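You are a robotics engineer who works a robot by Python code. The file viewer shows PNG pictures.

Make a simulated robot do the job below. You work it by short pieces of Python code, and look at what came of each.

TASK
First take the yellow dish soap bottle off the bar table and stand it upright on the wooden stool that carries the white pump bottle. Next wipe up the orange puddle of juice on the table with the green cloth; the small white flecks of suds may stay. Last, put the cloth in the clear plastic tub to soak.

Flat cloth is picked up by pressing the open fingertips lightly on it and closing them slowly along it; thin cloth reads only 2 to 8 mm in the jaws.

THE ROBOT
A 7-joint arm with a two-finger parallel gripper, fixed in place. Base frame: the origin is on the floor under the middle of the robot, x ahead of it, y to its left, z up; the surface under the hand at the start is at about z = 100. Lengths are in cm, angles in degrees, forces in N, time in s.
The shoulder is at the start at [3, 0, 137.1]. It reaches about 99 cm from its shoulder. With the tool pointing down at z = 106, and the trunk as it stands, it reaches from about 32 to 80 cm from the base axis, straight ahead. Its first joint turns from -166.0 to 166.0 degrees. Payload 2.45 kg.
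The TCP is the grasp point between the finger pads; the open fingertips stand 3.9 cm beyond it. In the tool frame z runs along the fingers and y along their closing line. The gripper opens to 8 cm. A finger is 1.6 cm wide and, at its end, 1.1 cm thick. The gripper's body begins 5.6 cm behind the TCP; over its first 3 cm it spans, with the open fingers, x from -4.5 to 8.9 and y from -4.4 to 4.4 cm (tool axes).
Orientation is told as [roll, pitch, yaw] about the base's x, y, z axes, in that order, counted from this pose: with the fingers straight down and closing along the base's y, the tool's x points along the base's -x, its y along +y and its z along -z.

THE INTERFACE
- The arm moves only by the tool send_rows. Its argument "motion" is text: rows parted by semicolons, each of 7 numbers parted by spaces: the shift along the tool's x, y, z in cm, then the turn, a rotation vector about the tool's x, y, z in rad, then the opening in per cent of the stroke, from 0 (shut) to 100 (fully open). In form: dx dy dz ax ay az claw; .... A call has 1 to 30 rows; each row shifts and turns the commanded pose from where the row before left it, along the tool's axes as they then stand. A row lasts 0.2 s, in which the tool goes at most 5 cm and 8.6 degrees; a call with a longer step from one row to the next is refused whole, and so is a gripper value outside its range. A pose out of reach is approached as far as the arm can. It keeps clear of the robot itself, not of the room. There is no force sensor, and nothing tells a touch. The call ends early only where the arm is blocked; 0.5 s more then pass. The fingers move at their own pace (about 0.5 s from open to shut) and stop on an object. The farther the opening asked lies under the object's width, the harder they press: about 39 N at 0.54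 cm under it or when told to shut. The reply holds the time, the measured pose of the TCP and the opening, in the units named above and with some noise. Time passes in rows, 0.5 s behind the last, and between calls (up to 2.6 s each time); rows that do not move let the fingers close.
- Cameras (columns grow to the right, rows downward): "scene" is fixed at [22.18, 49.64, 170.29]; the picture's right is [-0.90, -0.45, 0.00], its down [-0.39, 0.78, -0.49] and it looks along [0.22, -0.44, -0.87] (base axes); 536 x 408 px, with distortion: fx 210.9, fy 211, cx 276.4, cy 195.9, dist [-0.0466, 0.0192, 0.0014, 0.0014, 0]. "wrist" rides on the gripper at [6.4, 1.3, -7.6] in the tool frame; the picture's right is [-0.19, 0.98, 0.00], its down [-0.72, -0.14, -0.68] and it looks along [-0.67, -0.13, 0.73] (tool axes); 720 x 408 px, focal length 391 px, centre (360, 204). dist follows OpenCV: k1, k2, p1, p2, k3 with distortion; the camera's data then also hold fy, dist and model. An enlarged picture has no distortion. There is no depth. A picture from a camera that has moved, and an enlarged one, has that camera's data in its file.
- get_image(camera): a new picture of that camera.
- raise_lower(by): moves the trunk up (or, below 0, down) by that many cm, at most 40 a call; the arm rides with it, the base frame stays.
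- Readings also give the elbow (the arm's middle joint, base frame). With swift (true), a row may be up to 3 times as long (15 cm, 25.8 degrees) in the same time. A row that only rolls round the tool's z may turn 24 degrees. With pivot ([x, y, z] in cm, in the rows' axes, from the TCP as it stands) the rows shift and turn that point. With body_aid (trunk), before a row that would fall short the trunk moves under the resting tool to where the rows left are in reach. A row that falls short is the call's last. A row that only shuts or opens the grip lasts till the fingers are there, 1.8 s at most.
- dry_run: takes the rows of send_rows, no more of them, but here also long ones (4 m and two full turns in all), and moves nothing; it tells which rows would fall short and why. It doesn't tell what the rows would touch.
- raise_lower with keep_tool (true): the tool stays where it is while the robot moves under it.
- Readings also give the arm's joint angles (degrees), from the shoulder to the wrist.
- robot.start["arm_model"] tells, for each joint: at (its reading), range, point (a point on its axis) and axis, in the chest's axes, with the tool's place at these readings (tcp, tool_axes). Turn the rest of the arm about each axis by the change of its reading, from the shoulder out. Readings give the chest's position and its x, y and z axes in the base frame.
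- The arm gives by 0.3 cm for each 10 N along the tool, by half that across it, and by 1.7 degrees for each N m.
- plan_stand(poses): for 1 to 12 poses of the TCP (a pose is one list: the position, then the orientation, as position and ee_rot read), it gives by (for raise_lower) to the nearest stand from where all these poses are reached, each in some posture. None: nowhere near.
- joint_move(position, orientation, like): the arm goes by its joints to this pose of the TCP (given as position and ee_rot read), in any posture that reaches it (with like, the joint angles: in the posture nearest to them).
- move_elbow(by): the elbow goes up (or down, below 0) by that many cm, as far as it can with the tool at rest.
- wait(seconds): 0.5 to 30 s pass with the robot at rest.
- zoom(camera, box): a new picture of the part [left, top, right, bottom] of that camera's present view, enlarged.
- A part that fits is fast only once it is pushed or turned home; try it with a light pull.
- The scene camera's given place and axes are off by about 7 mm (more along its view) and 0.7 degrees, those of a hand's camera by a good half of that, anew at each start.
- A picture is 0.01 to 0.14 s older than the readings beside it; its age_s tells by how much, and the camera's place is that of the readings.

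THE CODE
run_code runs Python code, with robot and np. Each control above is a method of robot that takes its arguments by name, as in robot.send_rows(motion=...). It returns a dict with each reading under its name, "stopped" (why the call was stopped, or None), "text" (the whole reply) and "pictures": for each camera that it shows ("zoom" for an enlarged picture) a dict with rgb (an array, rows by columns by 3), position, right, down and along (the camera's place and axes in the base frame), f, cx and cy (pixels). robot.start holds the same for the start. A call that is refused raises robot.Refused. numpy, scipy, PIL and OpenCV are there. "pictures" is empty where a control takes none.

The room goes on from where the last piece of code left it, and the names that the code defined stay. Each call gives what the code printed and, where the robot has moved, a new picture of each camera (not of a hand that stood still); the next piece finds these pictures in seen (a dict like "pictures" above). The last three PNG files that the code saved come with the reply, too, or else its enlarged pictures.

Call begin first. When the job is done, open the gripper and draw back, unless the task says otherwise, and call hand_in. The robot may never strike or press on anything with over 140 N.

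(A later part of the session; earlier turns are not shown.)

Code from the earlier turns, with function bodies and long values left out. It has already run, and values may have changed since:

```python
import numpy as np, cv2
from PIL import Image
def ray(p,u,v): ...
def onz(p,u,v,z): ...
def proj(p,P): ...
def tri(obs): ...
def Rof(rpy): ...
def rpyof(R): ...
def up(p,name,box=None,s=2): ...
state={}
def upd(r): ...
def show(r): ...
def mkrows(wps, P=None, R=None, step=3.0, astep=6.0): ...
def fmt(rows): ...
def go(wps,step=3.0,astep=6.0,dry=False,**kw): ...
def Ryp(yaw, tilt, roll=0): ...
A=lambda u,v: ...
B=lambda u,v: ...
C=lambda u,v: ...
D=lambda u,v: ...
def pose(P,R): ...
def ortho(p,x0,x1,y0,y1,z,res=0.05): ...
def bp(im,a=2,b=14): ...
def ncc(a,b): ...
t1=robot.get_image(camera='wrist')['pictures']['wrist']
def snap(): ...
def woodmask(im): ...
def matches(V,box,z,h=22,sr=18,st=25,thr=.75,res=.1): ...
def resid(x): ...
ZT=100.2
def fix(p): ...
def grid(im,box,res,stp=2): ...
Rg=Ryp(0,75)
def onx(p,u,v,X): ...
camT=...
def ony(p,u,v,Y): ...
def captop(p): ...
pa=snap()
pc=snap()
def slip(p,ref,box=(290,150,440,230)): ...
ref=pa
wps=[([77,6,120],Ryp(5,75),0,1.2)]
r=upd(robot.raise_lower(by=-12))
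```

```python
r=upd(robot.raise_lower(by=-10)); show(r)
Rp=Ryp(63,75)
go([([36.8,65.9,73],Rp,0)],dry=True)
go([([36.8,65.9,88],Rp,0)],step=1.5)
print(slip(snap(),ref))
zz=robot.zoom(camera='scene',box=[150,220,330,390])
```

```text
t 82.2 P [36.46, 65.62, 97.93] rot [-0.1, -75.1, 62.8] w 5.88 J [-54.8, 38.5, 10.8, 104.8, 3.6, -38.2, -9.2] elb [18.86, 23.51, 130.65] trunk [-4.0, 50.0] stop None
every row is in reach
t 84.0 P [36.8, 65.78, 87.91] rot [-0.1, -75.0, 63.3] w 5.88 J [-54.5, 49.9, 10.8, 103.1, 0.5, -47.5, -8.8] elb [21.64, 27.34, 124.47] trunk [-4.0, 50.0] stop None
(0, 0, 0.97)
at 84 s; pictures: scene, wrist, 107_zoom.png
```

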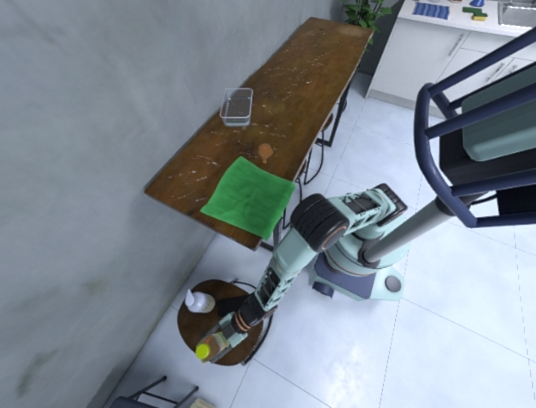

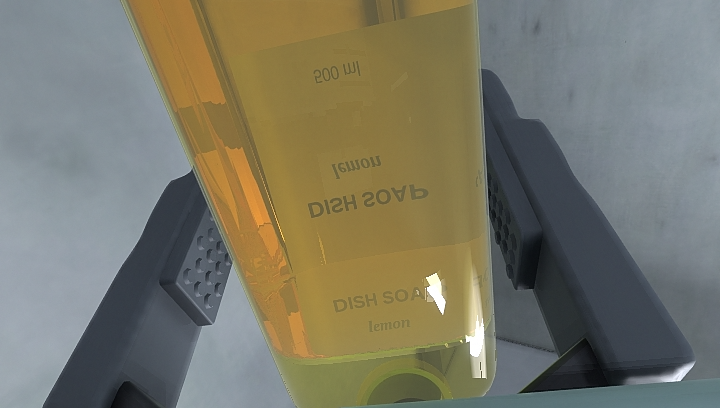

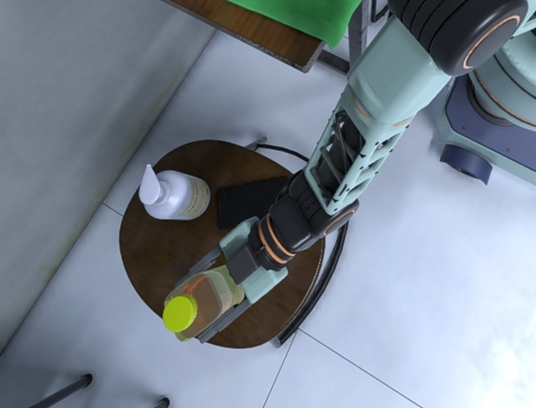

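```python
go([([37.2,66.0,77],Rp,0,1.5),([37.2,66.0,74.8],Rp,0,0.6)])
def rel(d,g,n=1):
    dd=state['R'].T@np.array(d,float)/n
    r=upd(robot.send_rows(motion=fmt([[*dd,0,0,0,g]]*n))); return r
z0=state['P'][2]
for i in range(5):
    r=rel([0,0,-0.3],0); print(round(z0-0.3*(i+1),2),r['position'],r['ee_rot'],r['joint angles'],slip(snap(),ref))
zz=robot.zoom(camera='scene',box=[160,260,300,380])
```

```text
t 86.8 P [37.31, 65.94, 74.64] rot [0.0, -75.0, 63.2] w 5.88 J [-54.7, 66.4, 10.0, 95.0, -2.4, -55.7, -8.7] elb [24.61, 31.81, 113.76] trunk [-4.0, 50.0] stop None
74.34 [37.46, 65.97, 74.59] [0.0, -75.0, 63.2] [-54.6, 66.8, 10.0, 94.8, -2.6, -55.8, -8.6] (0, 0, 0.97)
74.04 [37.37, 65.93, 74.2] [0.0, -75.0, 63.2] [-54.6, 67.1, 10.0, 94.6, -2.6, -56.0, -8.7] (0, 0, 0.97)
73.74 [37.21, 65.98, 73.86] [-0.1, -75.0, 63.2] [-54.7, 67.5, 10.0, 94.4, -2.6, -56.2, -8.7] (0, 0, 0.97)
73.44 [37.19, 65.99, 73.61] [0.0, -75.0, 63.2] [-54.8, 67.9, 10.0, 94.2, -2.6, -56.3, -8.7] (0, 0, 0.97)
73.14 [37.21, 65.98, 73.6] [0.6, -75.1, 62.8] [-54.7, 68.0, 10.0, 94.0, -2.7, -56.2, -8.6] (0, 0, 0.97)
at 89 s; pictures: scene, wrist, 120_zoom.png
```

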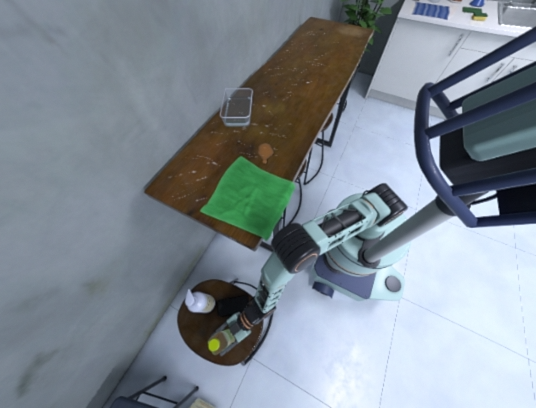

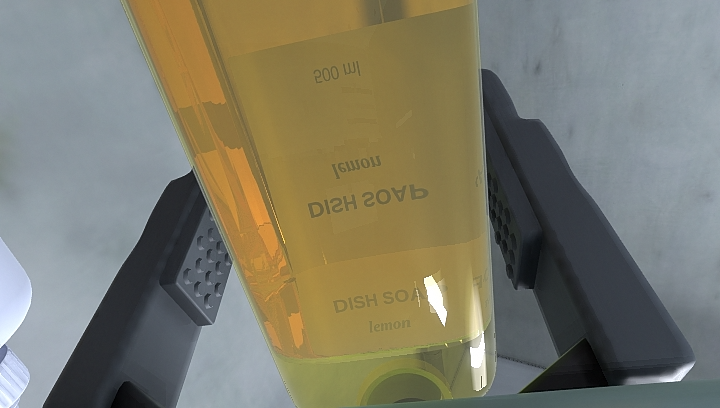

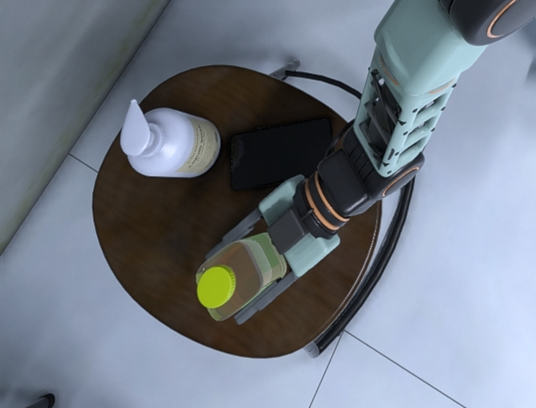

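```python
r=upd(robot.send_rows(motion='0 0 0 0 0 0 68; 0 0 0 0 0 0 73; 0 0 0 0 0 0 78; 0 0 0 0 0 0 84; 0 0 0 0 0 0 92; 0 0 0 0 0 0 100; 0 0 0 0 0 0 100')); show(r)
P=state['P'].copy(); d=Rp[:,2]
go([(P-d*9.5+[0,0,1],Rp,100,1.2)])
zz=robot.zoom(camera='scene',box=[160,260,300,380])
```

```text
t 91.2 P [37.4, 66.11, 73.33] rot [-0.4, -75.0, 63.6] w 8.01 J [-54.8, 68.3, 10.0, 93.7, -2.6, -56.1, -8.8] elb [24.91, 32.23, 112.32] trunk [-4.0, 50.0] stop None
t 93.7 P [33.1, 57.85, 76.75] rot [-0.4, -75.0, 63.2] w 8.01 J [-54.0, 59.5, 9.5, 113.6, -1.8, -67.4, -8.4] elb [24.25, 30.55, 118.66] trunk [-4.0, 50.0] stop None
at 94 s; pictures: scene, wrist, 124_zoom.png
```

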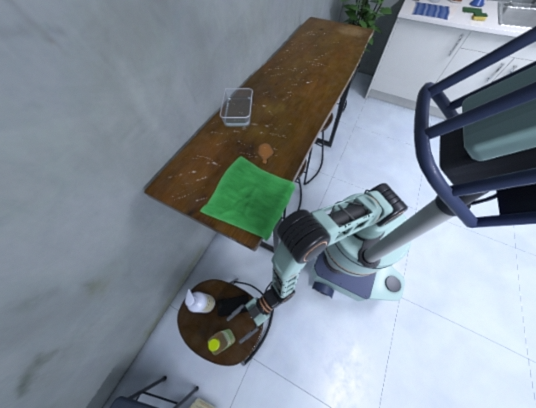

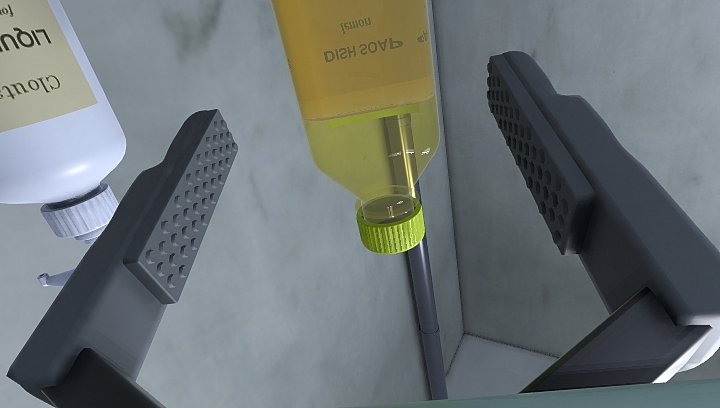

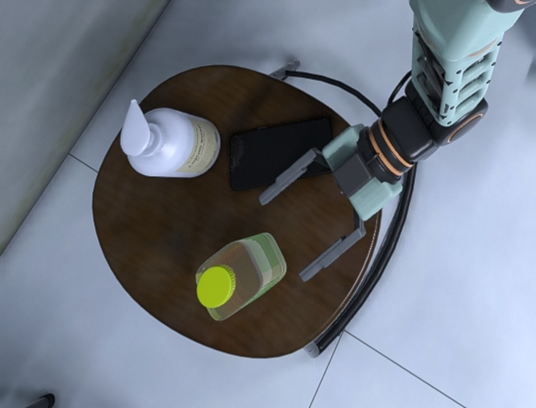

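```python
go([(state['P']+[-0.5,-1,14],Rp,100)],step=2)
r=upd(robot.raise_lower(by=28)); show(r)
go([([29,50,118],Ryp(60,-12),100)],step=3,astep=6)
up(snap(),'a.png',(200,0,600,330),2)
```

```text
t 95.8 P [32.57, 56.71, 90.62] rot [-0.4, -75.0, 63.2] w 8.01 J [-52.4, 39.7, 11.8, 122.3, 0.8, -56.3, -8.1] elb [19.81, 23.42, 129.9] trunk [-4.0, 50.0] stop None
t 99.8 P [32.6, 56.91, 118.57] rot [-0.4, -75.0, 63.3] w 8.01 J [-52.6, 39.6, 11.5, 122.2, 0.8, -56.2, -8.0] elb [19.88, 23.23, 157.76] trunk [-32.0, 22.0] stop None
t 103.4 P [29.03, 49.85, 118.11] rot [0.2, 11.9, 60.2] w 8.01 J [-69.5, 39.3, -10.6, 89.3, 7.7, 64.0, -3.8] elb [13.41, 26.47, 158.14] trunk [-32.0, 22.0] stop None
at 103 s; pictures: scene, wrist, a.png
```

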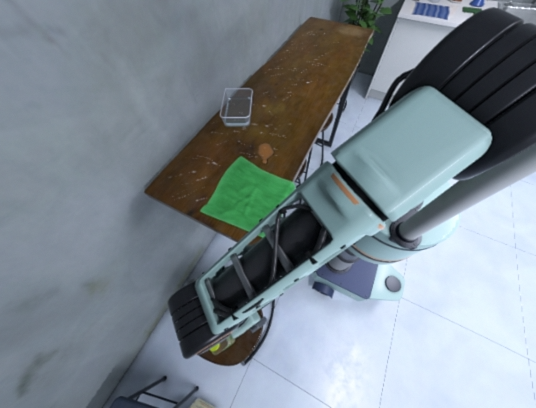

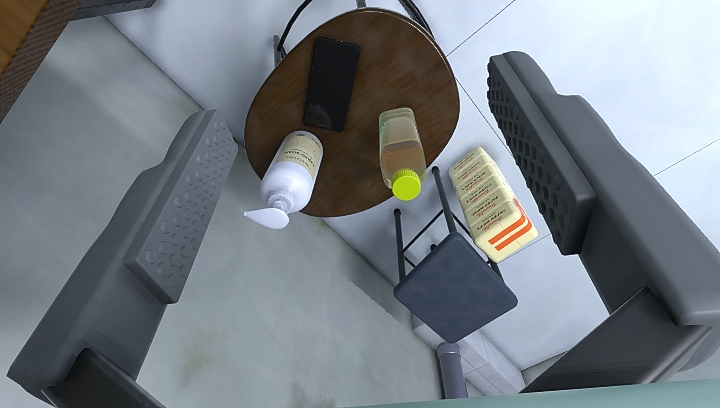

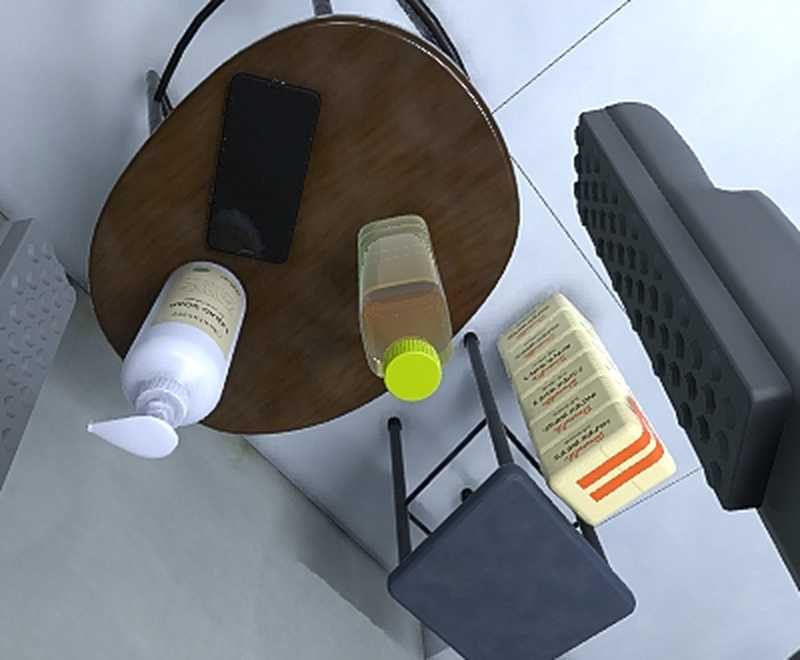

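```python
go([([42,34,118],Ryp(30,0),100),([50,18,114],Ryp(0,0),100)],step=3)
ims=[];F={}
for g in (100,75,50,25,8,0):
    r=upd(robot.send_rows(motion=f'0 0 0 0 0 0 {g}')); p=snap(); F[g]=(r['grip_width'],p); ims.append(p['rgb'][20:340,120:620]); print(g,r['grip_width'])
r=upd(robot.send_rows(motion='0 0 0 0 0 0 100'))
Image.fromarray(np.vstack([np.hstack(ims[:3]),np.hstack(ims[3:])])).save('a.png')
```

```text
t 106.7 P [49.93, 18.16, 113.86] rot [0.0, 0.2, 0.2] w 8.01 J [-41.7, 34.1, -26.1, 111.2, 22.7, 39.9, 1.6] elb [23.19, 15.77, 161.0] trunk [-32.0, 22.0] stop None
100 8.01
75 5.95
50 3.95
25 2.06
8 0.6
0 0.0
at 112 s; pictures: scene, wrist, a.png
```

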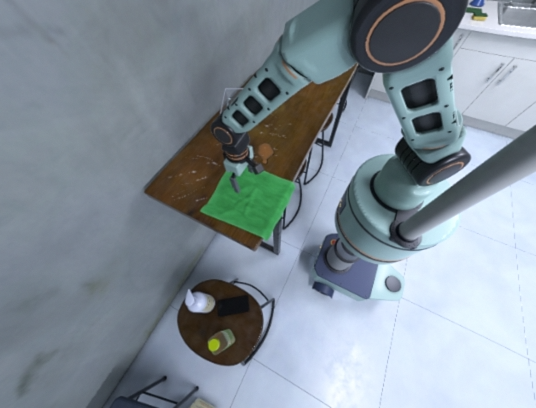

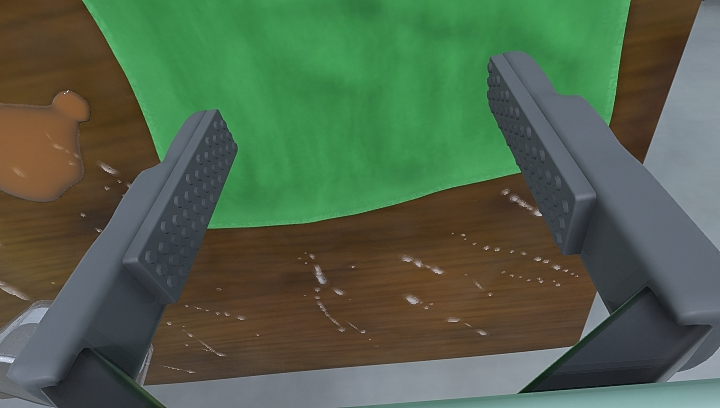

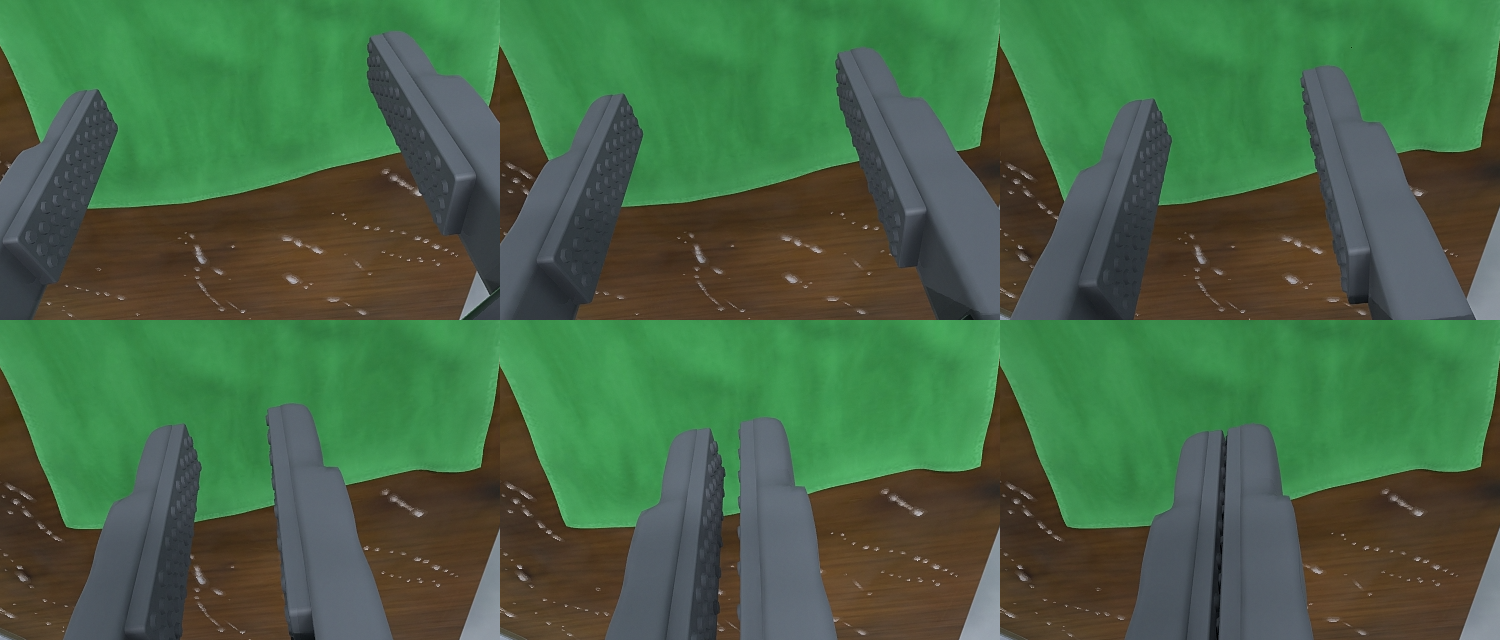

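```python
tips={100:((97,90),(373,34)),75:((123,94),(339,51)),50:((154,99),(304,70)),25:((184,104),(270,88)),8:((209,108),(243,102)),0:((220,110),(230,107))}
for g,(a,b) in tips.items():
    print(g,onx(camT,a[0]+120,a[1]+20,0.75),onx(camT,b[0]+120,b[1]+20,0.75))
```

```text
100 [ 0.75 -3.97  3.57] [0.75 4.35 3.77]
75 [ 0.75 -2.98  2.99] [0.75 3.29 3.12]
50 [ 0.75 -1.92  2.35] [0.75 2.24 2.42]
25 [ 0.75 -0.99  1.78] [0.75 1.3  1.8 ]
8 [ 0.75 -0.29  1.36] [0.75 0.59 1.35]
0 [0.75 0.01 1.17] [0.75 0.26 1.23]
at 112 s; pictures: none, as the robot has not moved
```

```python
Rd=Ryp(0,0)
r=upd(robot.move_elbow(by=3)); show(r)
go([([50.5,18,105.4],Rd,100)],step=1.5)
r=upd(robot.wait(seconds=.5)); z0=state['P'][2]; print(r['position'],r['ee_rot'])
for i in range(7):
    r=rel([0,0,-0.2],100); print(round(z0-0.2*(i+1),2),r['position'],r['ee_rot'],r['joint angles'])
zz=robot.zoom(camera='scene',box=[190,140,310,250])
```

```text
t 112.8 P [50.03, 18.2, 113.93] rot [-0.1, 0.3, 0.2] w 8.0 J [-35.9, 32.7, -18.6, 111.1, 15.9, 38.8, 7.4] elb [24.16, 13.62, 161.11] trunk [-32.0, 22.0] stop None
t 114.5 P [50.39, 18.06, 105.52] rot [0.0, -0.2, -0.3] w 8.0 J [-32.1, 41.9, -14.2, 111.2, 19.6, 29.1, 4.5] elb [28.8, 15.12, 156.6] trunk [-32.0, 22.0] stop None
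[50.38, 18.06, 105.55] [0.1, -0.2, -0.3]
105.35 [50.37, 17.97, 105.27] [0.1, -0.2, -0.3] [-31.9, 42.1, -14.0, 111.2, 19.7, 28.7, 4.4]
105.15 [50.51, 17.95, 105.0] [0.1, -0.2, -0.3] [-31.7, 42.4, -13.8, 111.1, 19.7, 28.5, 4.2]
104.95 [50.44, 18.06, 104.93] [0.0, -0.2, -0.3] [-31.7, 42.6, -13.8, 111.0, 19.8, 28.5, 4.3]
104.75 [50.32, 18.06, 104.61] [0.0, -0.2, -0.3] [-31.6, 43.0, -13.7, 110.9, 19.8, 28.2, 4.2]
104.55 [50.47, 18.01, 104.44] [0.1, -0.2, -0.3] [-31.4, 43.2, -13.5, 110.9, 19.9, 28.0, 4.0]
104.35 [50.54, 17.95, 104.3] [0.1, -0.2, -0.3] [-31.4, 43.4, -13.4, 110.8, 19.9, 27.9, 4.0]
104.15 [50.66, 17.89, 104.25] [0.1, -0.2, -0.3] [-31.2, 43.5, -13.4, 110.7, 20.0, 27.8, 3.9]
at 119 s; pictures: scene, wrist, 156_zoom.png
```

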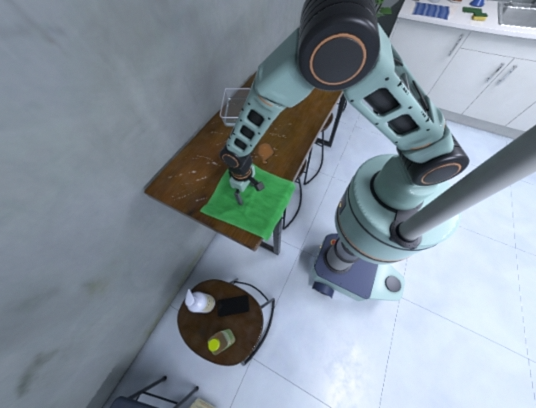

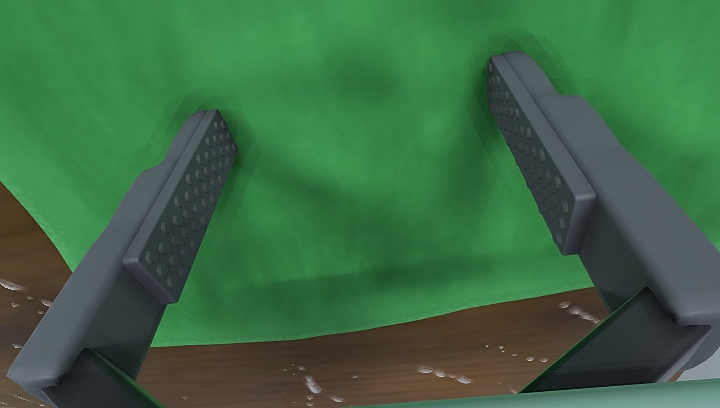

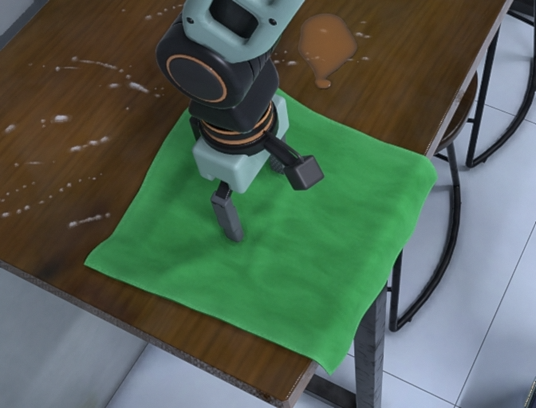

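```python
r=rel([0,0,-0.12],100); print(r['position'],r['joint angles'])
rows=[[0,0,0.01,0,0,0,95]]+[[0,0,0.123,0,0,0,g] for g in range(90,45,-5)]+[[0,0,0.113,0,0,0,50]]
r=upd(robot.send_rows(motion=fmt(rows))); show(r)
zz=robot.zoom(camera='scene',box=[190,140,310,250])
```

```text
[50.64, 17.87, 104.2] [-31.2, 43.6, -13.3, 110.7, 20.0, 27.7, 3.9]
t 122.1 P [50.46, 17.9, 102.83] rot [0.0, -0.2, -0.3] w 3.72 J [-30.8, 45.1, -12.7, 110.5, 20.3, 26.4, 3.7] elb [30.4, 15.18, 155.28] trunk [-32.0, 22.0] stop None
at 122 s; pictures: scene, wrist, 160_zoom.png
```

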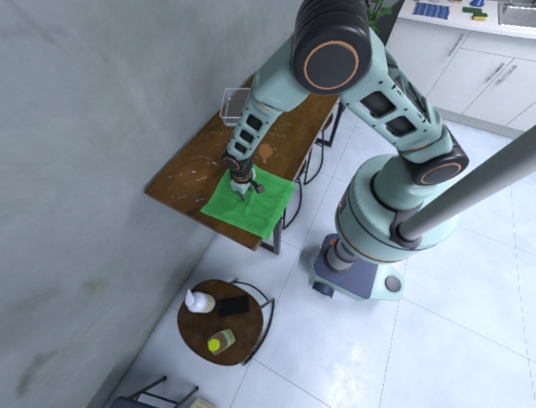

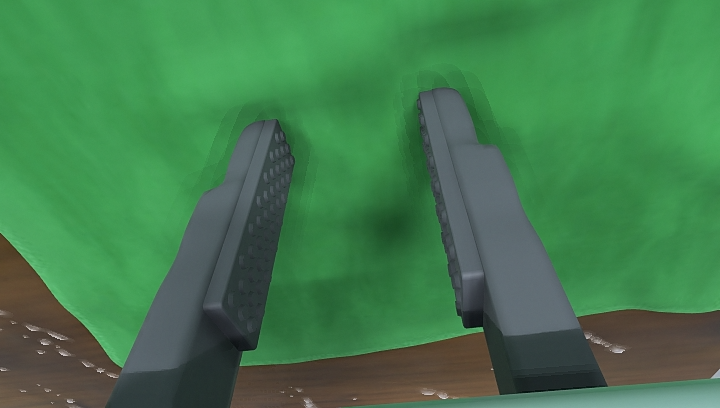

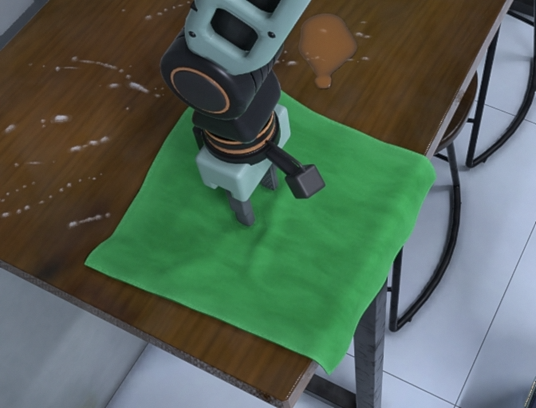

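```python
r=rel([0,0,-0.2],50); show(r)
rows=[[0,0,0.01,0,0,0,45]]+[[0,0,0.123,0,0,0,g] for g in range(40,-5,-5)]+[[0,0,0.0,0,0,0,0]]
r=upd(robot.send_rows(motion=fmt(rows))); show(r)
zz=robot.zoom(camera='scene',box=[190,140,310,250])
```

```text
t 122.4 P [50.47, 17.91, 102.8] rot [0.0, -0.2, -0.3] w 3.72 J [-30.8, 45.1, -12.7, 110.4, 20.3, 26.4, 3.7] elb [30.58, 15.4, 154.59] trunk [-32.0, 22.0] stop None
t 129.6 P [50.47, 17.92, 101.67] rot [0.0, -0.2, -0.3] w 0.0 J [-30.3, 46.5, -12.1, 110.1, 20.7, 25.2, 3.5] elb [31.12, 15.45, 154.02] trunk [-32.0, 22.0] stop None
at 130 s; pictures: scene, wrist, 164_zoom.png
```

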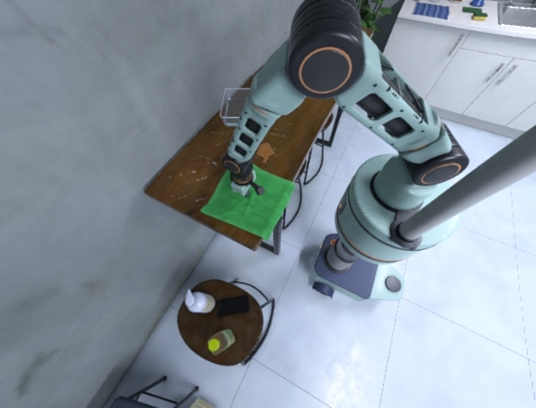

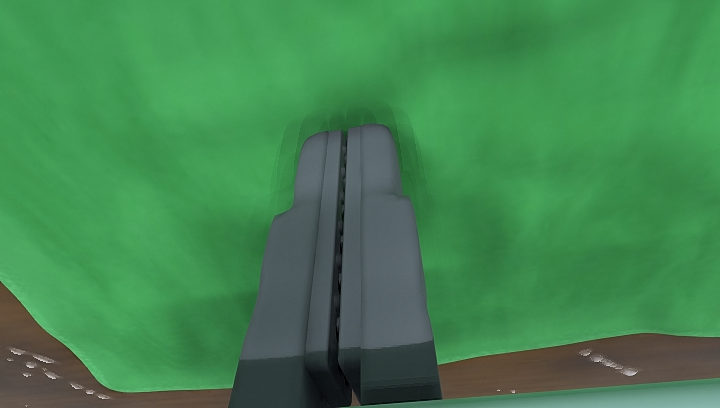

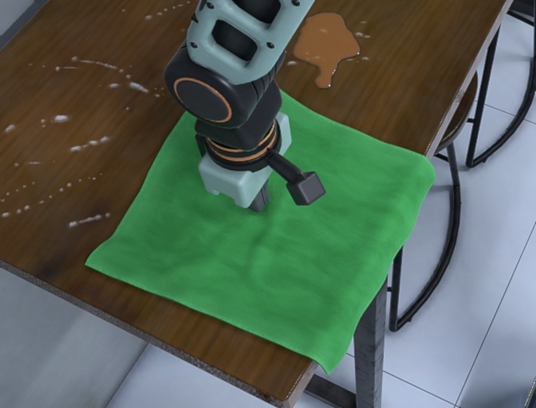

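```python
r=rel([0,0,5],0,4); show(r)
pa=snap()
go([([46,12,114],Ryp(0,-12),100)],step=2)
pb=snap()
box=(32,68,-14,36)
Image.fromarray(np.hstack([grid(ortho(fix(p),*box,ZT+.2,.06),box,.06,4) for p in (t1,pb)])).save('a.png')
zz=robot.zoom(camera='scene',box=[235,125,295,175]); up(zz['pictures']['zoom'],'b.png',None,1)
up(pa,'c.png',None,1)
```

```text
t 130.9 P [50.54, 17.92, 106.33] rot [0.0, -0.1, -0.3] w 0.0 J [-31.9, 41.0, -14.3, 110.9, 18.7, 30.2, 5.0] elb [28.52, 15.24, 157.59] trunk [-32.0, 22.0] stop None
t 132.6 P [46.07, 12.0, 114.0] rot [0.3, 11.8, 0.1] w 7.99 J [-27.2, 31.0, -16.0, 114.6, 14.8, 48.1, 1.3] elb [25.14, 10.12, 162.04] trunk [-32.0, 22.0] stop None
at 133 s; pictures: scene, wrist, a.png, b.png, c.png
```

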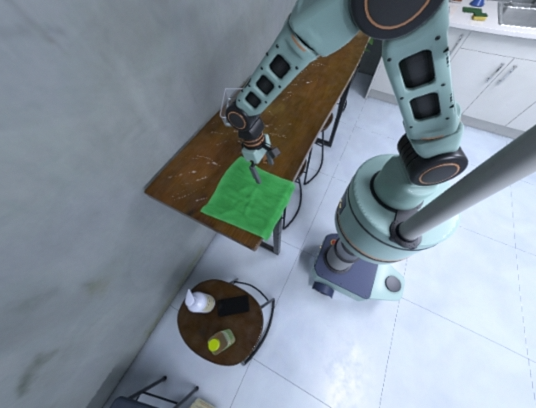

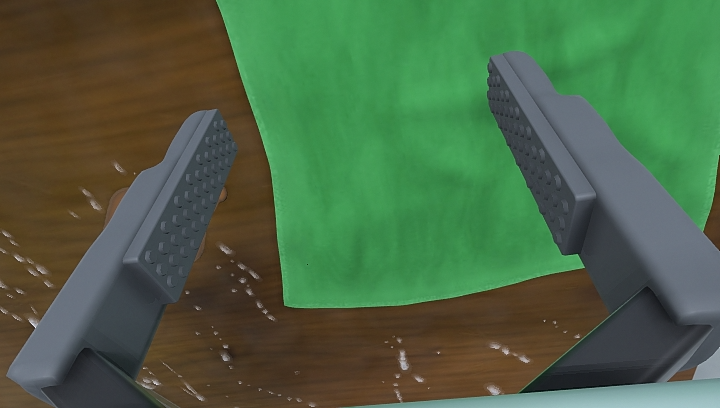

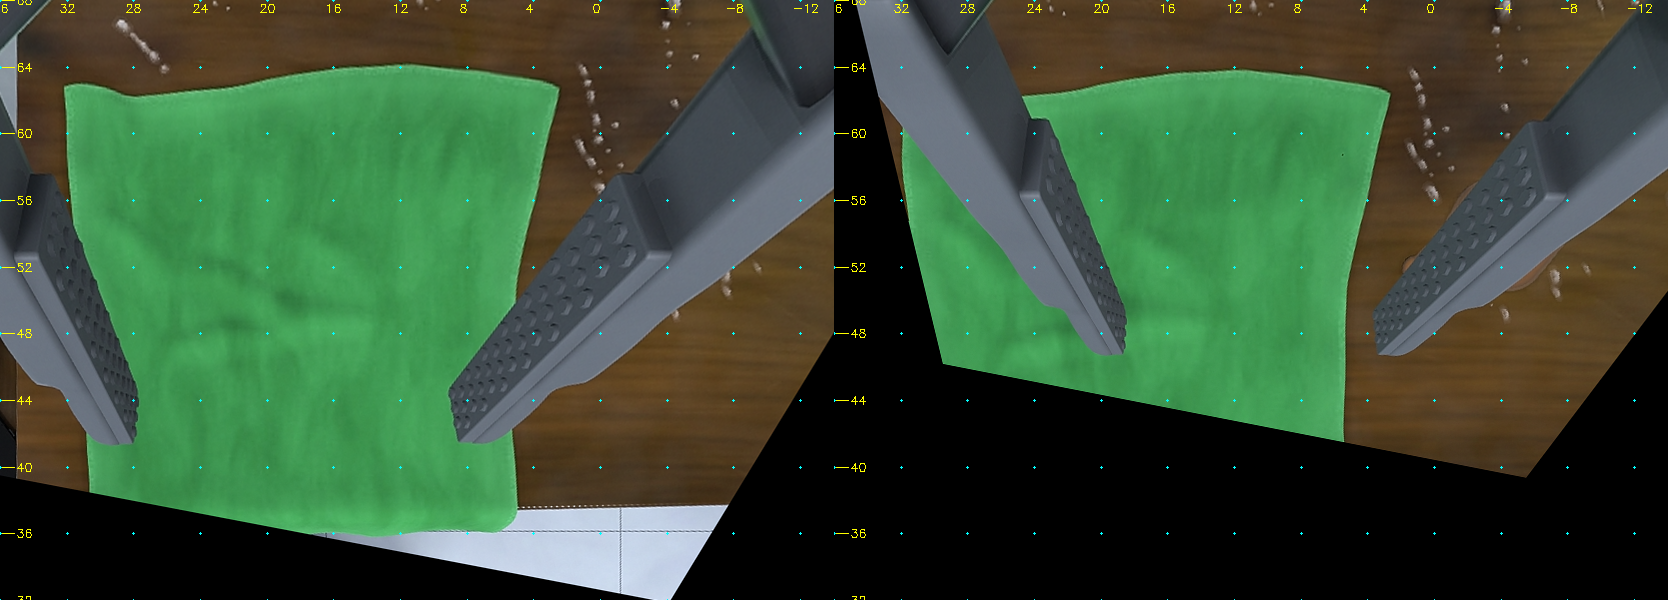

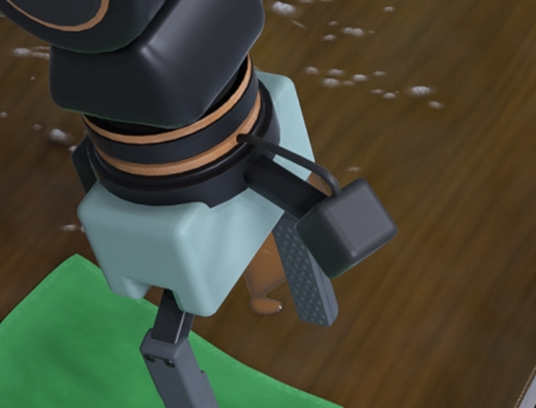

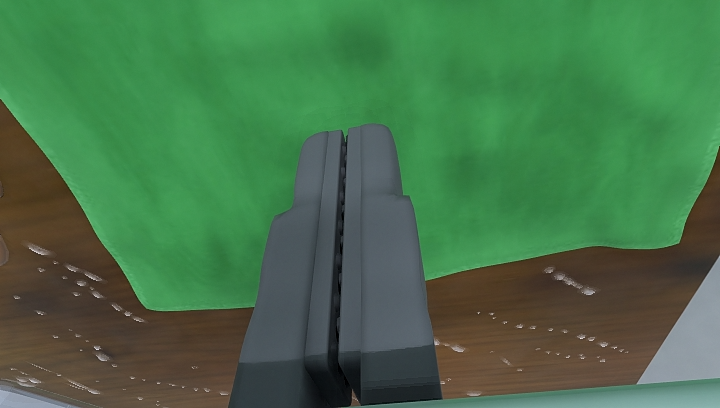

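```python
def dzfrom(p,ref,h0,box=(270,30,450,330)):
    # how far the camera has sunk since ref, from the surface's texture (h0: surface z)
    q=fix(ref); c=onz(q,360,200,h0); b=(c[0]-4,c[0]+4,c[1]-2.2,c[1]+2.2)
    a=bp(ortho(q,*b,h0,.04),1.5,12); best=[]
    ds=np.arange(-.2,2.0,.02)
    for d in ds:
        qq=dict(q); qq['rgb']=p['rgb']; qq['position']=q['position']-[0,0,d]; best.append(ncc(a,bp(ortho(qq,*b,h0,.04),1.5,12)))
    return round(ds[np.argmax(best)],2),round(max(best),2)
def probe(x,y,z0=105.2,n=10,st=.15,g=100):
    go([([x,y,z0+3],Rd,g,2.5),([x,y,z0],Rd,g,1)])
    zs=[upd(robot.wait(seconds=.5))['position'][2] for _ in range(3)]; zz0=np.mean(zs); ref=snap()
    for i in range(n):
        r=rel([0,0,-st],g); robot.wait(seconds=.5); print(round(zz0-st*(i+1),2),r['position'][2],r['grip_width'],round(st*(i+1),2),dzfrom(snap(),ref,ZT))
probe(67,14)
r=rel([0,0,3],100,2)
probe(56,14)
```

```text
t 135.5 P [66.86, 13.96, 105.14] rot [-0.1, 0.0, 0.0] w 7.99 J [-21.3, 56.4, -14.9, 78.5, 16.7, 47.3, 1.4] elb [36.78, 11.89, 148.22] trunk [-32.0, 22.0] stop None
105.0 105.13 7.99 0.15 (np.float64(0.14), np.float32(0.99))
104.85 104.82 7.99 0.3 (np.float64(0.26), np.float32(0.98))
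104.7 104.83 7.99 0.45 (np.float64(0.34), np.float32(1.0))
104.55 104.68 7.99 0.6 (np.float64(0.56), np.float32(0.95))
104.4 104.53 7.99 0.75 (np.float64(0.74), np.float32(0.99))
104.25 104.31 7.99 0.9 (np.float64(0.88), np.float32(0.98))
104.1 104.31 7.99 1.05 (np.float64(0.98), np.float32(0.99))
103.95 104.17 7.99 1.2 (np.float64(1.14), np.float32(0.98))
103.8 103.98 7.99 1.35 (np.float64(1.32), np.float32(0.99))
103.65 103.97 7.94 1.5 (np.float64(1.36), np.float32(0.99))
t 150.0 P [55.97, 13.96, 105.11] rot [-0.2, -0.1, 0.0] w 8.0 J [-25.4, 45.8, -13.9, 102.9, 17.9, 33.5, 0.4] elb [32.06, 12.51, 154.78] trunk [-32.0, 22.0] stop None
104.95 104.88 8.0 0.15 (np.float64(0.14), np.float32(1.0))
104.8 104.75 8.0 0.3 (np.float64(0.26), np.float32(0.99))
104.65 104.53 8.0 0.45 (np.float64(0.5), np.float32(0.99))
104.5 104.41 8.0 0.6 (np.float64(0.64), np.float32(0.99))
104.35 104.37 8.0 0.75 (np.float64(0.66), np.float32(0.99))
104.2 104.19 8.0 0.9 (np.float64(0.86), np.float32(0.99))
104.05 104.15 7.94 1.05 (np.float64(0.9), np.float32(0.99))
103.9 104.05 7.94 1.2 (np.float64(0.94), np.float32(0.99))
103.75 104.04 7.94 1.35 (np.float64(0.96), np.float32(0.99))
103.6 104.01 7.92 1.5 (np.float64(0.96), np.float32(0.99))
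at 162 s; pictures: scene, wrist
```

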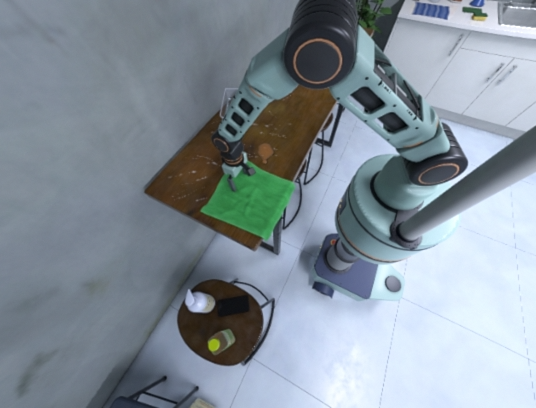

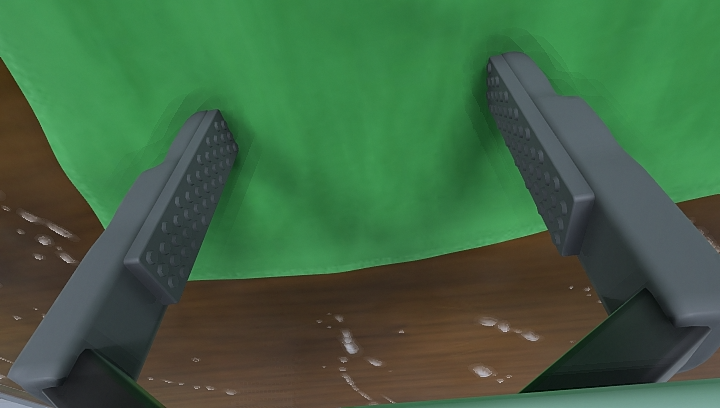

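```python
za=robot.zoom(camera='scene',box=[190,140,310,250])['pictures']['zoom']; pa=snap()
r=rel([1.5,0,0],100,6); show(r)
zb=robot.zoom(camera='scene',box=[190,140,310,250])['pictures']['zoom']; pb=snap()
Image.fromarray(np.hstack([za['rgb'],zb['rgb']])).save('a.png'); Image.fromarray(np.hstack([pa['rgb'],pb['rgb']])).save('b.png')
```

```text
t 163.3 P [57.35, 14.1, 104.0] rot [0.0, 0.4, 0.2] w 7.9 J [-24.3, 48.4, -13.4, 99.3, 17.9, 34.8, 0.2] elb [33.03, 12.83, 153.19] trunk [-32.0, 22.0] stop None
at 163 s; pictures: scene, wrist, a.png, b.png
```

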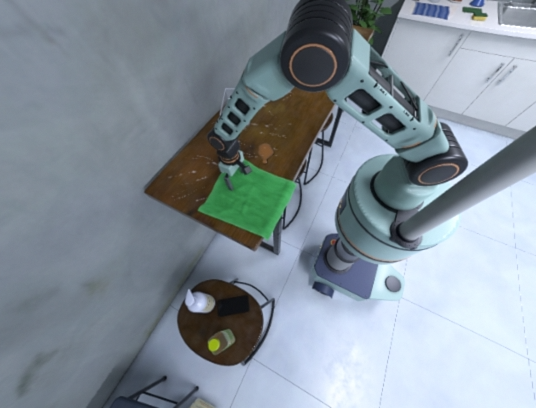

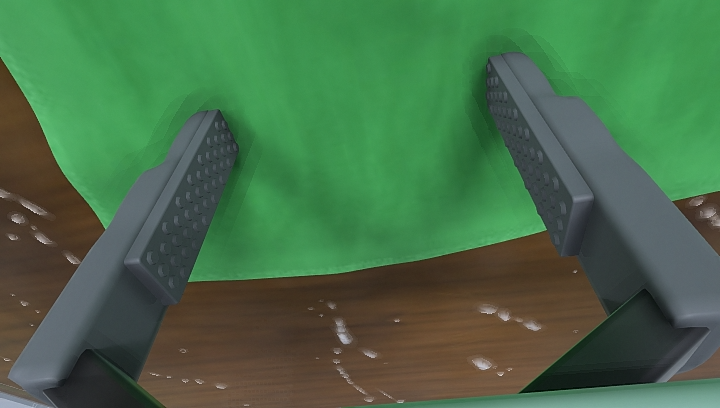

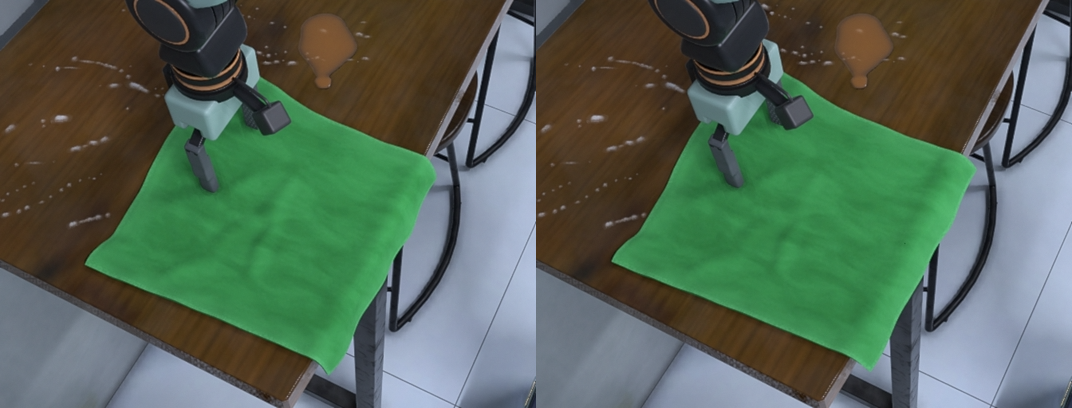

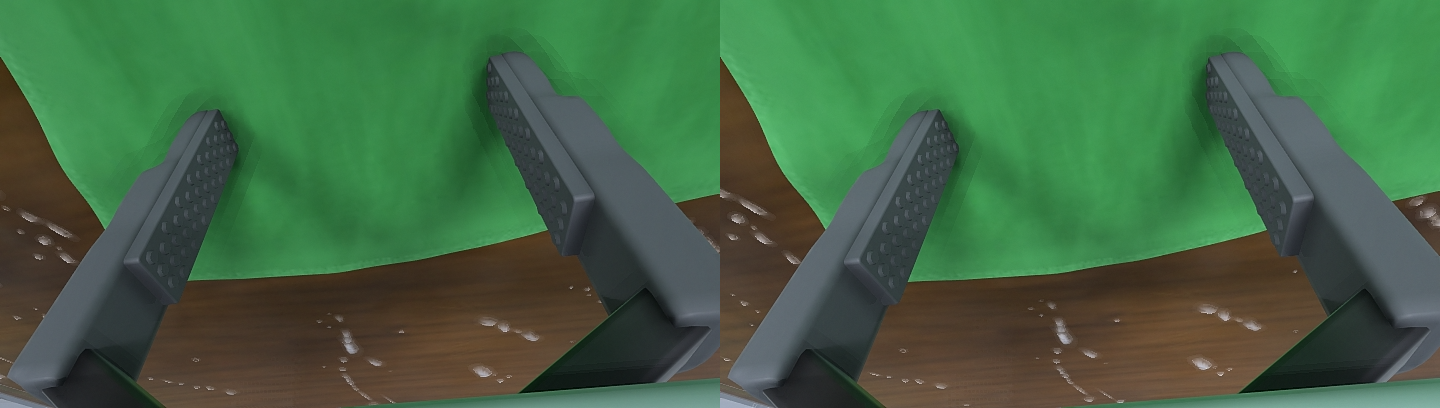

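```python
rows=[[0,0,0.124,0,0,0,g] for g in range(95,65,-5)]
r=upd(robot.send_rows(motion=fmt(rows))); show(r)
zb=robot.zoom(camera='scene',box=[190,140,310,250])['pictures']['zoom']
```

```text
t 164.9 P [57.52, 14.0, 103.16] rot [0.0, 0.4, 0.3] w 5.25 J [-23.9, 49.3, -13.1, 99.1, 18.0, 34.1, -0.1] elb [33.93, 12.8, 152.62] trunk [-32.0, 22.0] stop None
at 165 s; pictures: scene, wrist, 251_zoom.png
```

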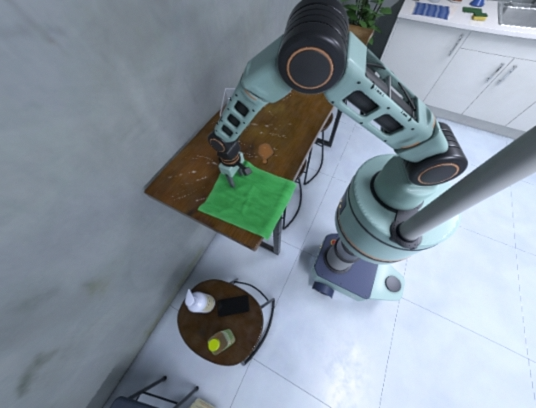

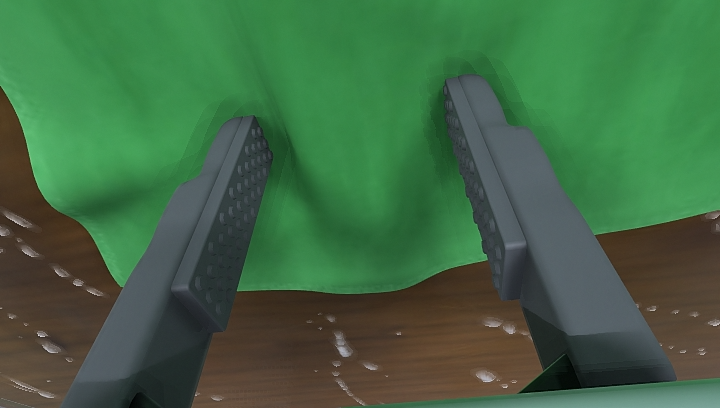

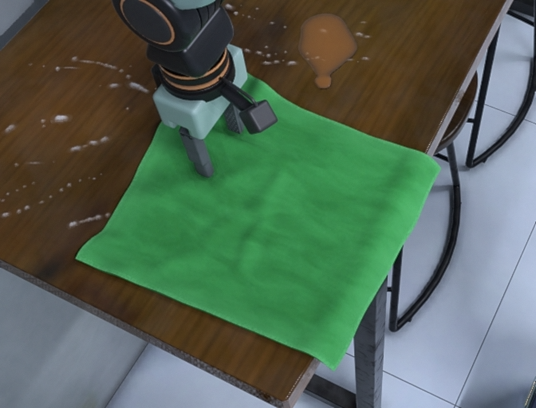

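```python
rows=[[0,0,0.124,0,0,0,g] for g in range(65,25,-5)]
r=upd(robot.send_rows(motion=fmt(rows))); show(r); pa=snap()
rows=[[0,0,0.124,0,0,0,g] for g in range(25,5,-5)]+[[0,0,0.05,0,0,0,0],[0,0,0,0,0,0,0]]
r=upd(robot.send_rows(motion=fmt(rows))); show(r)
zb=robot.zoom(camera='scene',box=[190,140,310,250])['pictures']['zoom']
up(pa,'a.png',None,1);up(zb,'b.png',None,1)
```

```text
t 166.7 P [57.56, 14.12, 102.3] rot [0.0, 0.2, 0.1] w 2.16 J [-23.8, 50.2, -12.7, 99.1, 18.3, 32.9, -0.1] elb [34.16, 12.84, 151.93] trunk [-32.0, 22.0] stop None
t 172.8 P [57.4, 14.04, 101.83] rot [-0.1, 0.3, 0.1] w 0.48 J [-23.7, 50.8, -12.6, 98.7, 18.3, 32.8, -0.1] elb [34.53, 12.98, 151.68] trunk [-32.0, 22.0] stop None
at 173 s; pictures: scene, wrist, a.png, b.png
```

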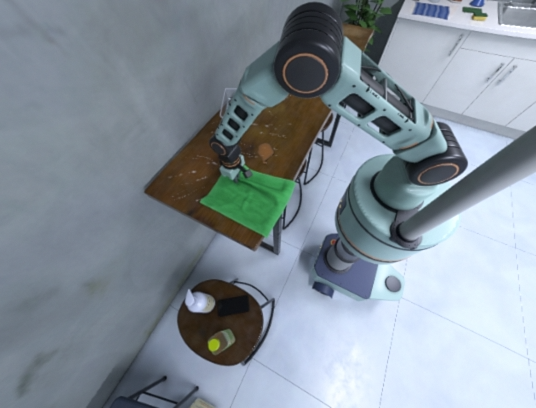

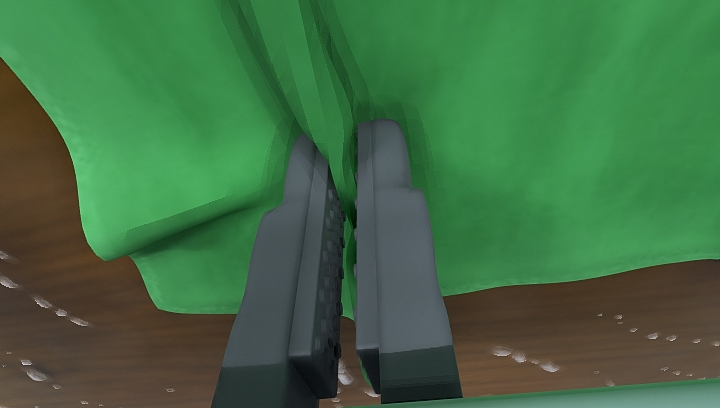

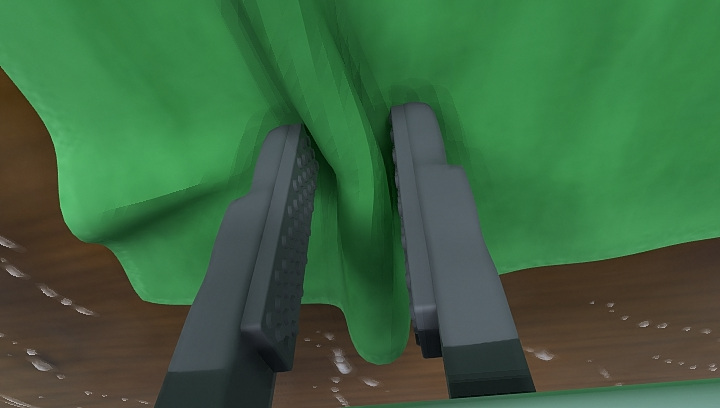

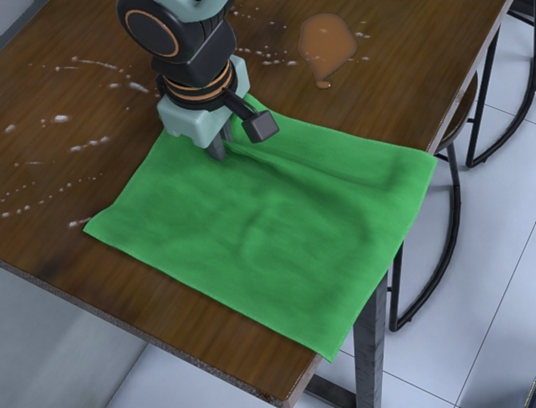

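```python
go([([57.4,14,108],Rd,0,1.0)])
za=robot.zoom(camera='scene',box=[190,120,320,250])['pictures']['zoom']
go([([57,6,112],Rd,0,1.5),([56,-5,110],Rd,0,1.5)])
zb=robot.zoom(camera='scene',box=[190,120,320,250])['pictures']['zoom']
```

```text
t 174.8 P [57.49, 13.88, 107.52] rot [0.1, 0.1, 0.1] w 0.51 J [-24.7, 44.5, -14.1, 100.1, 16.6, 37.5, 1.1] elb [31.57, 12.16, 155.48] trunk [-32.0, 22.0] stop None
t 178.3 P [56.05, -5.05, 109.96] rot [0.2, 0.1, 0.2] w 0.51 J [-6.0, 39.2, -14.9, 106.1, 16.0, 36.9, -18.8] elb [31.65, 1.99, 157.82] trunk [-32.0, 22.0] stop None
at 179 s; pictures: scene, wrist, 259_zoom.png, 261_zoom.png
```

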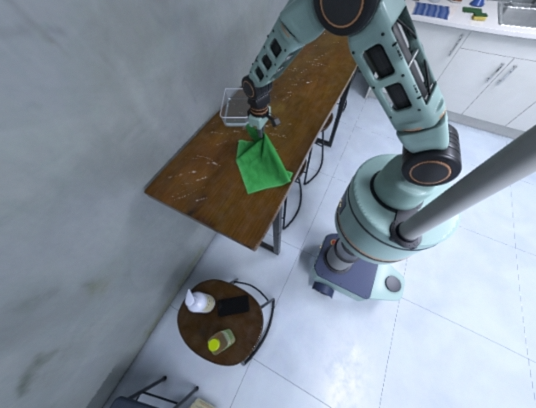

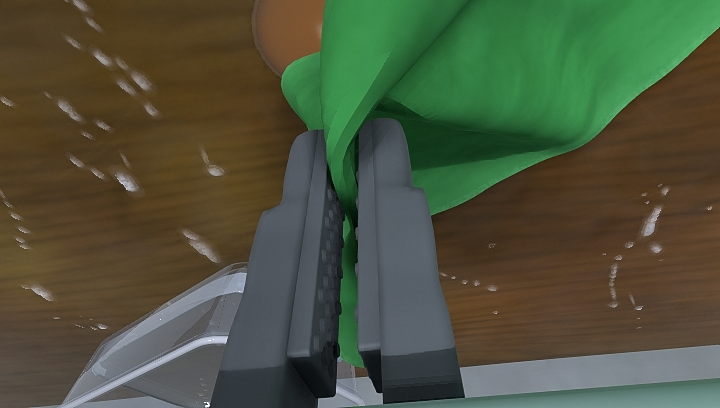

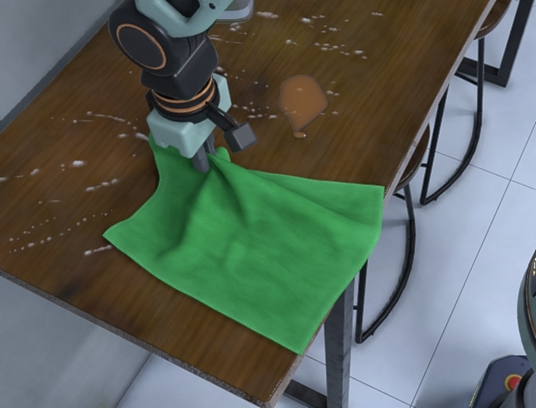

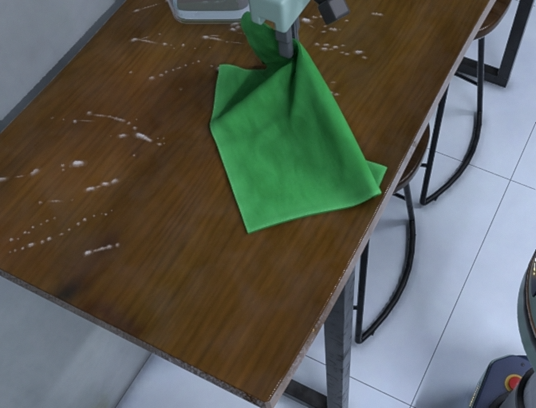

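```python
go([([55,-7.5,104],Rd,0,1.0)])
z0=np.mean([upd(robot.wait(seconds=.5))['position'][2] for _ in range(2)]); zc=z0
for i in range(10):
    r=rel([0,0,-.3],0); zc-=.3; print(round(zc,2),r['position'],r['grip_width'])
    if r['position'][2]-zc>0.3: break
zb=robot.zoom(camera='scene',box=[200,95,320,215])['pictures']['zoom']
```

```text
t 181.6 P [55.05, -7.32, 103.94] rot [-0.3, -0.1, -0.4] w 0.51 J [-1.7, 44.9, -12.5, 107.4, 17.5, 29.4, -22.2] elb [34.1, 0.06, 155.16] trunk [-32.0, 22.0] stop None
103.69 [55.04, -7.3, 103.79] 0.51
103.39 [54.92, -7.38, 103.39] 0.51
103.09 [54.92, -7.45, 103.02] 0.51
102.79 [54.94, -7.39, 102.9] 0.51
102.49 [54.98, -7.55, 102.69] 0.51
102.19 [54.98, -7.44, 102.42] 0.51
101.89 [55.01, -7.52, 102.29] 0.51
at 187 s; pictures: scene, wrist, 273_zoom.png
```

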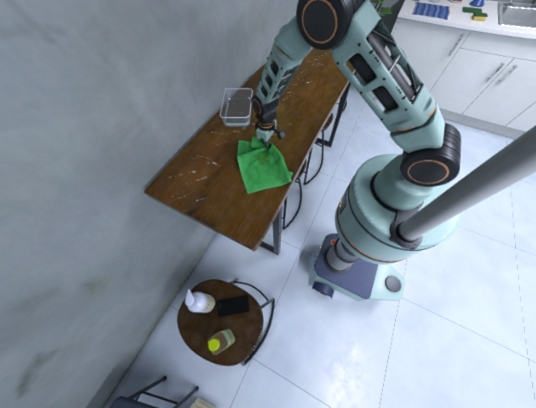

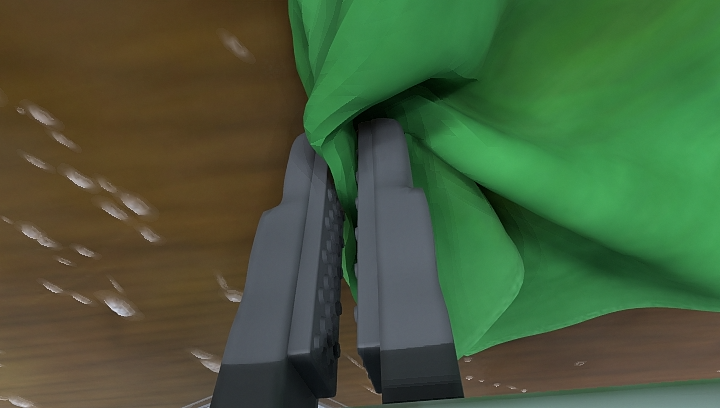

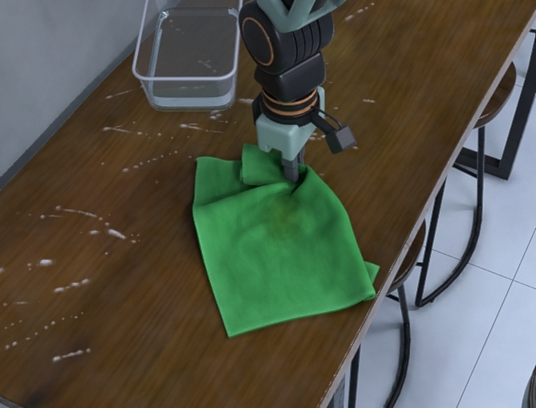

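```python
robot.wait(seconds=3)
def path(pts,g=0,step=0.8):
    # flat strokes relative to the commanded pose; pts are absolute xy
    cur=state['P'][:2].copy(); rows=[]; R=state['R']
    for p in pts:
        d=np.array(p,float)-cur; n=max(1,int(np.ceil(np.linalg.norm(d)/step))); dd=R.T@np.r_[d/n,0]
        rows+=[[*dd,0,0,0,g]]*n; cur=np.array(p,float)
    for i in range(0,len(rows),30):
        r=upd(robot.send_rows(motion=fmt(rows[i:i+30])))
        if r['stopped']: break
    show(r); return r
path([(57,-7.5),(52,-8),(52,-10),(56.5,-11),(54,-14)])
zb=robot.zoom(camera='scene',box=[200,95,320,215])['pictures']['zoom']
```

```text
t 195.0 P [54.2, -13.67, 102.4] rot [0.0, -0.4, -0.3] w 0.51 J [6.5, 47.1, -11.1, 106.2, 17.8, 28.0, -29.6] elb [35.0, -4.28, 154.04] trunk [-32.0, 22.0] stop None
at 195 s; pictures: scene, wrist, 277_zoom.png
```

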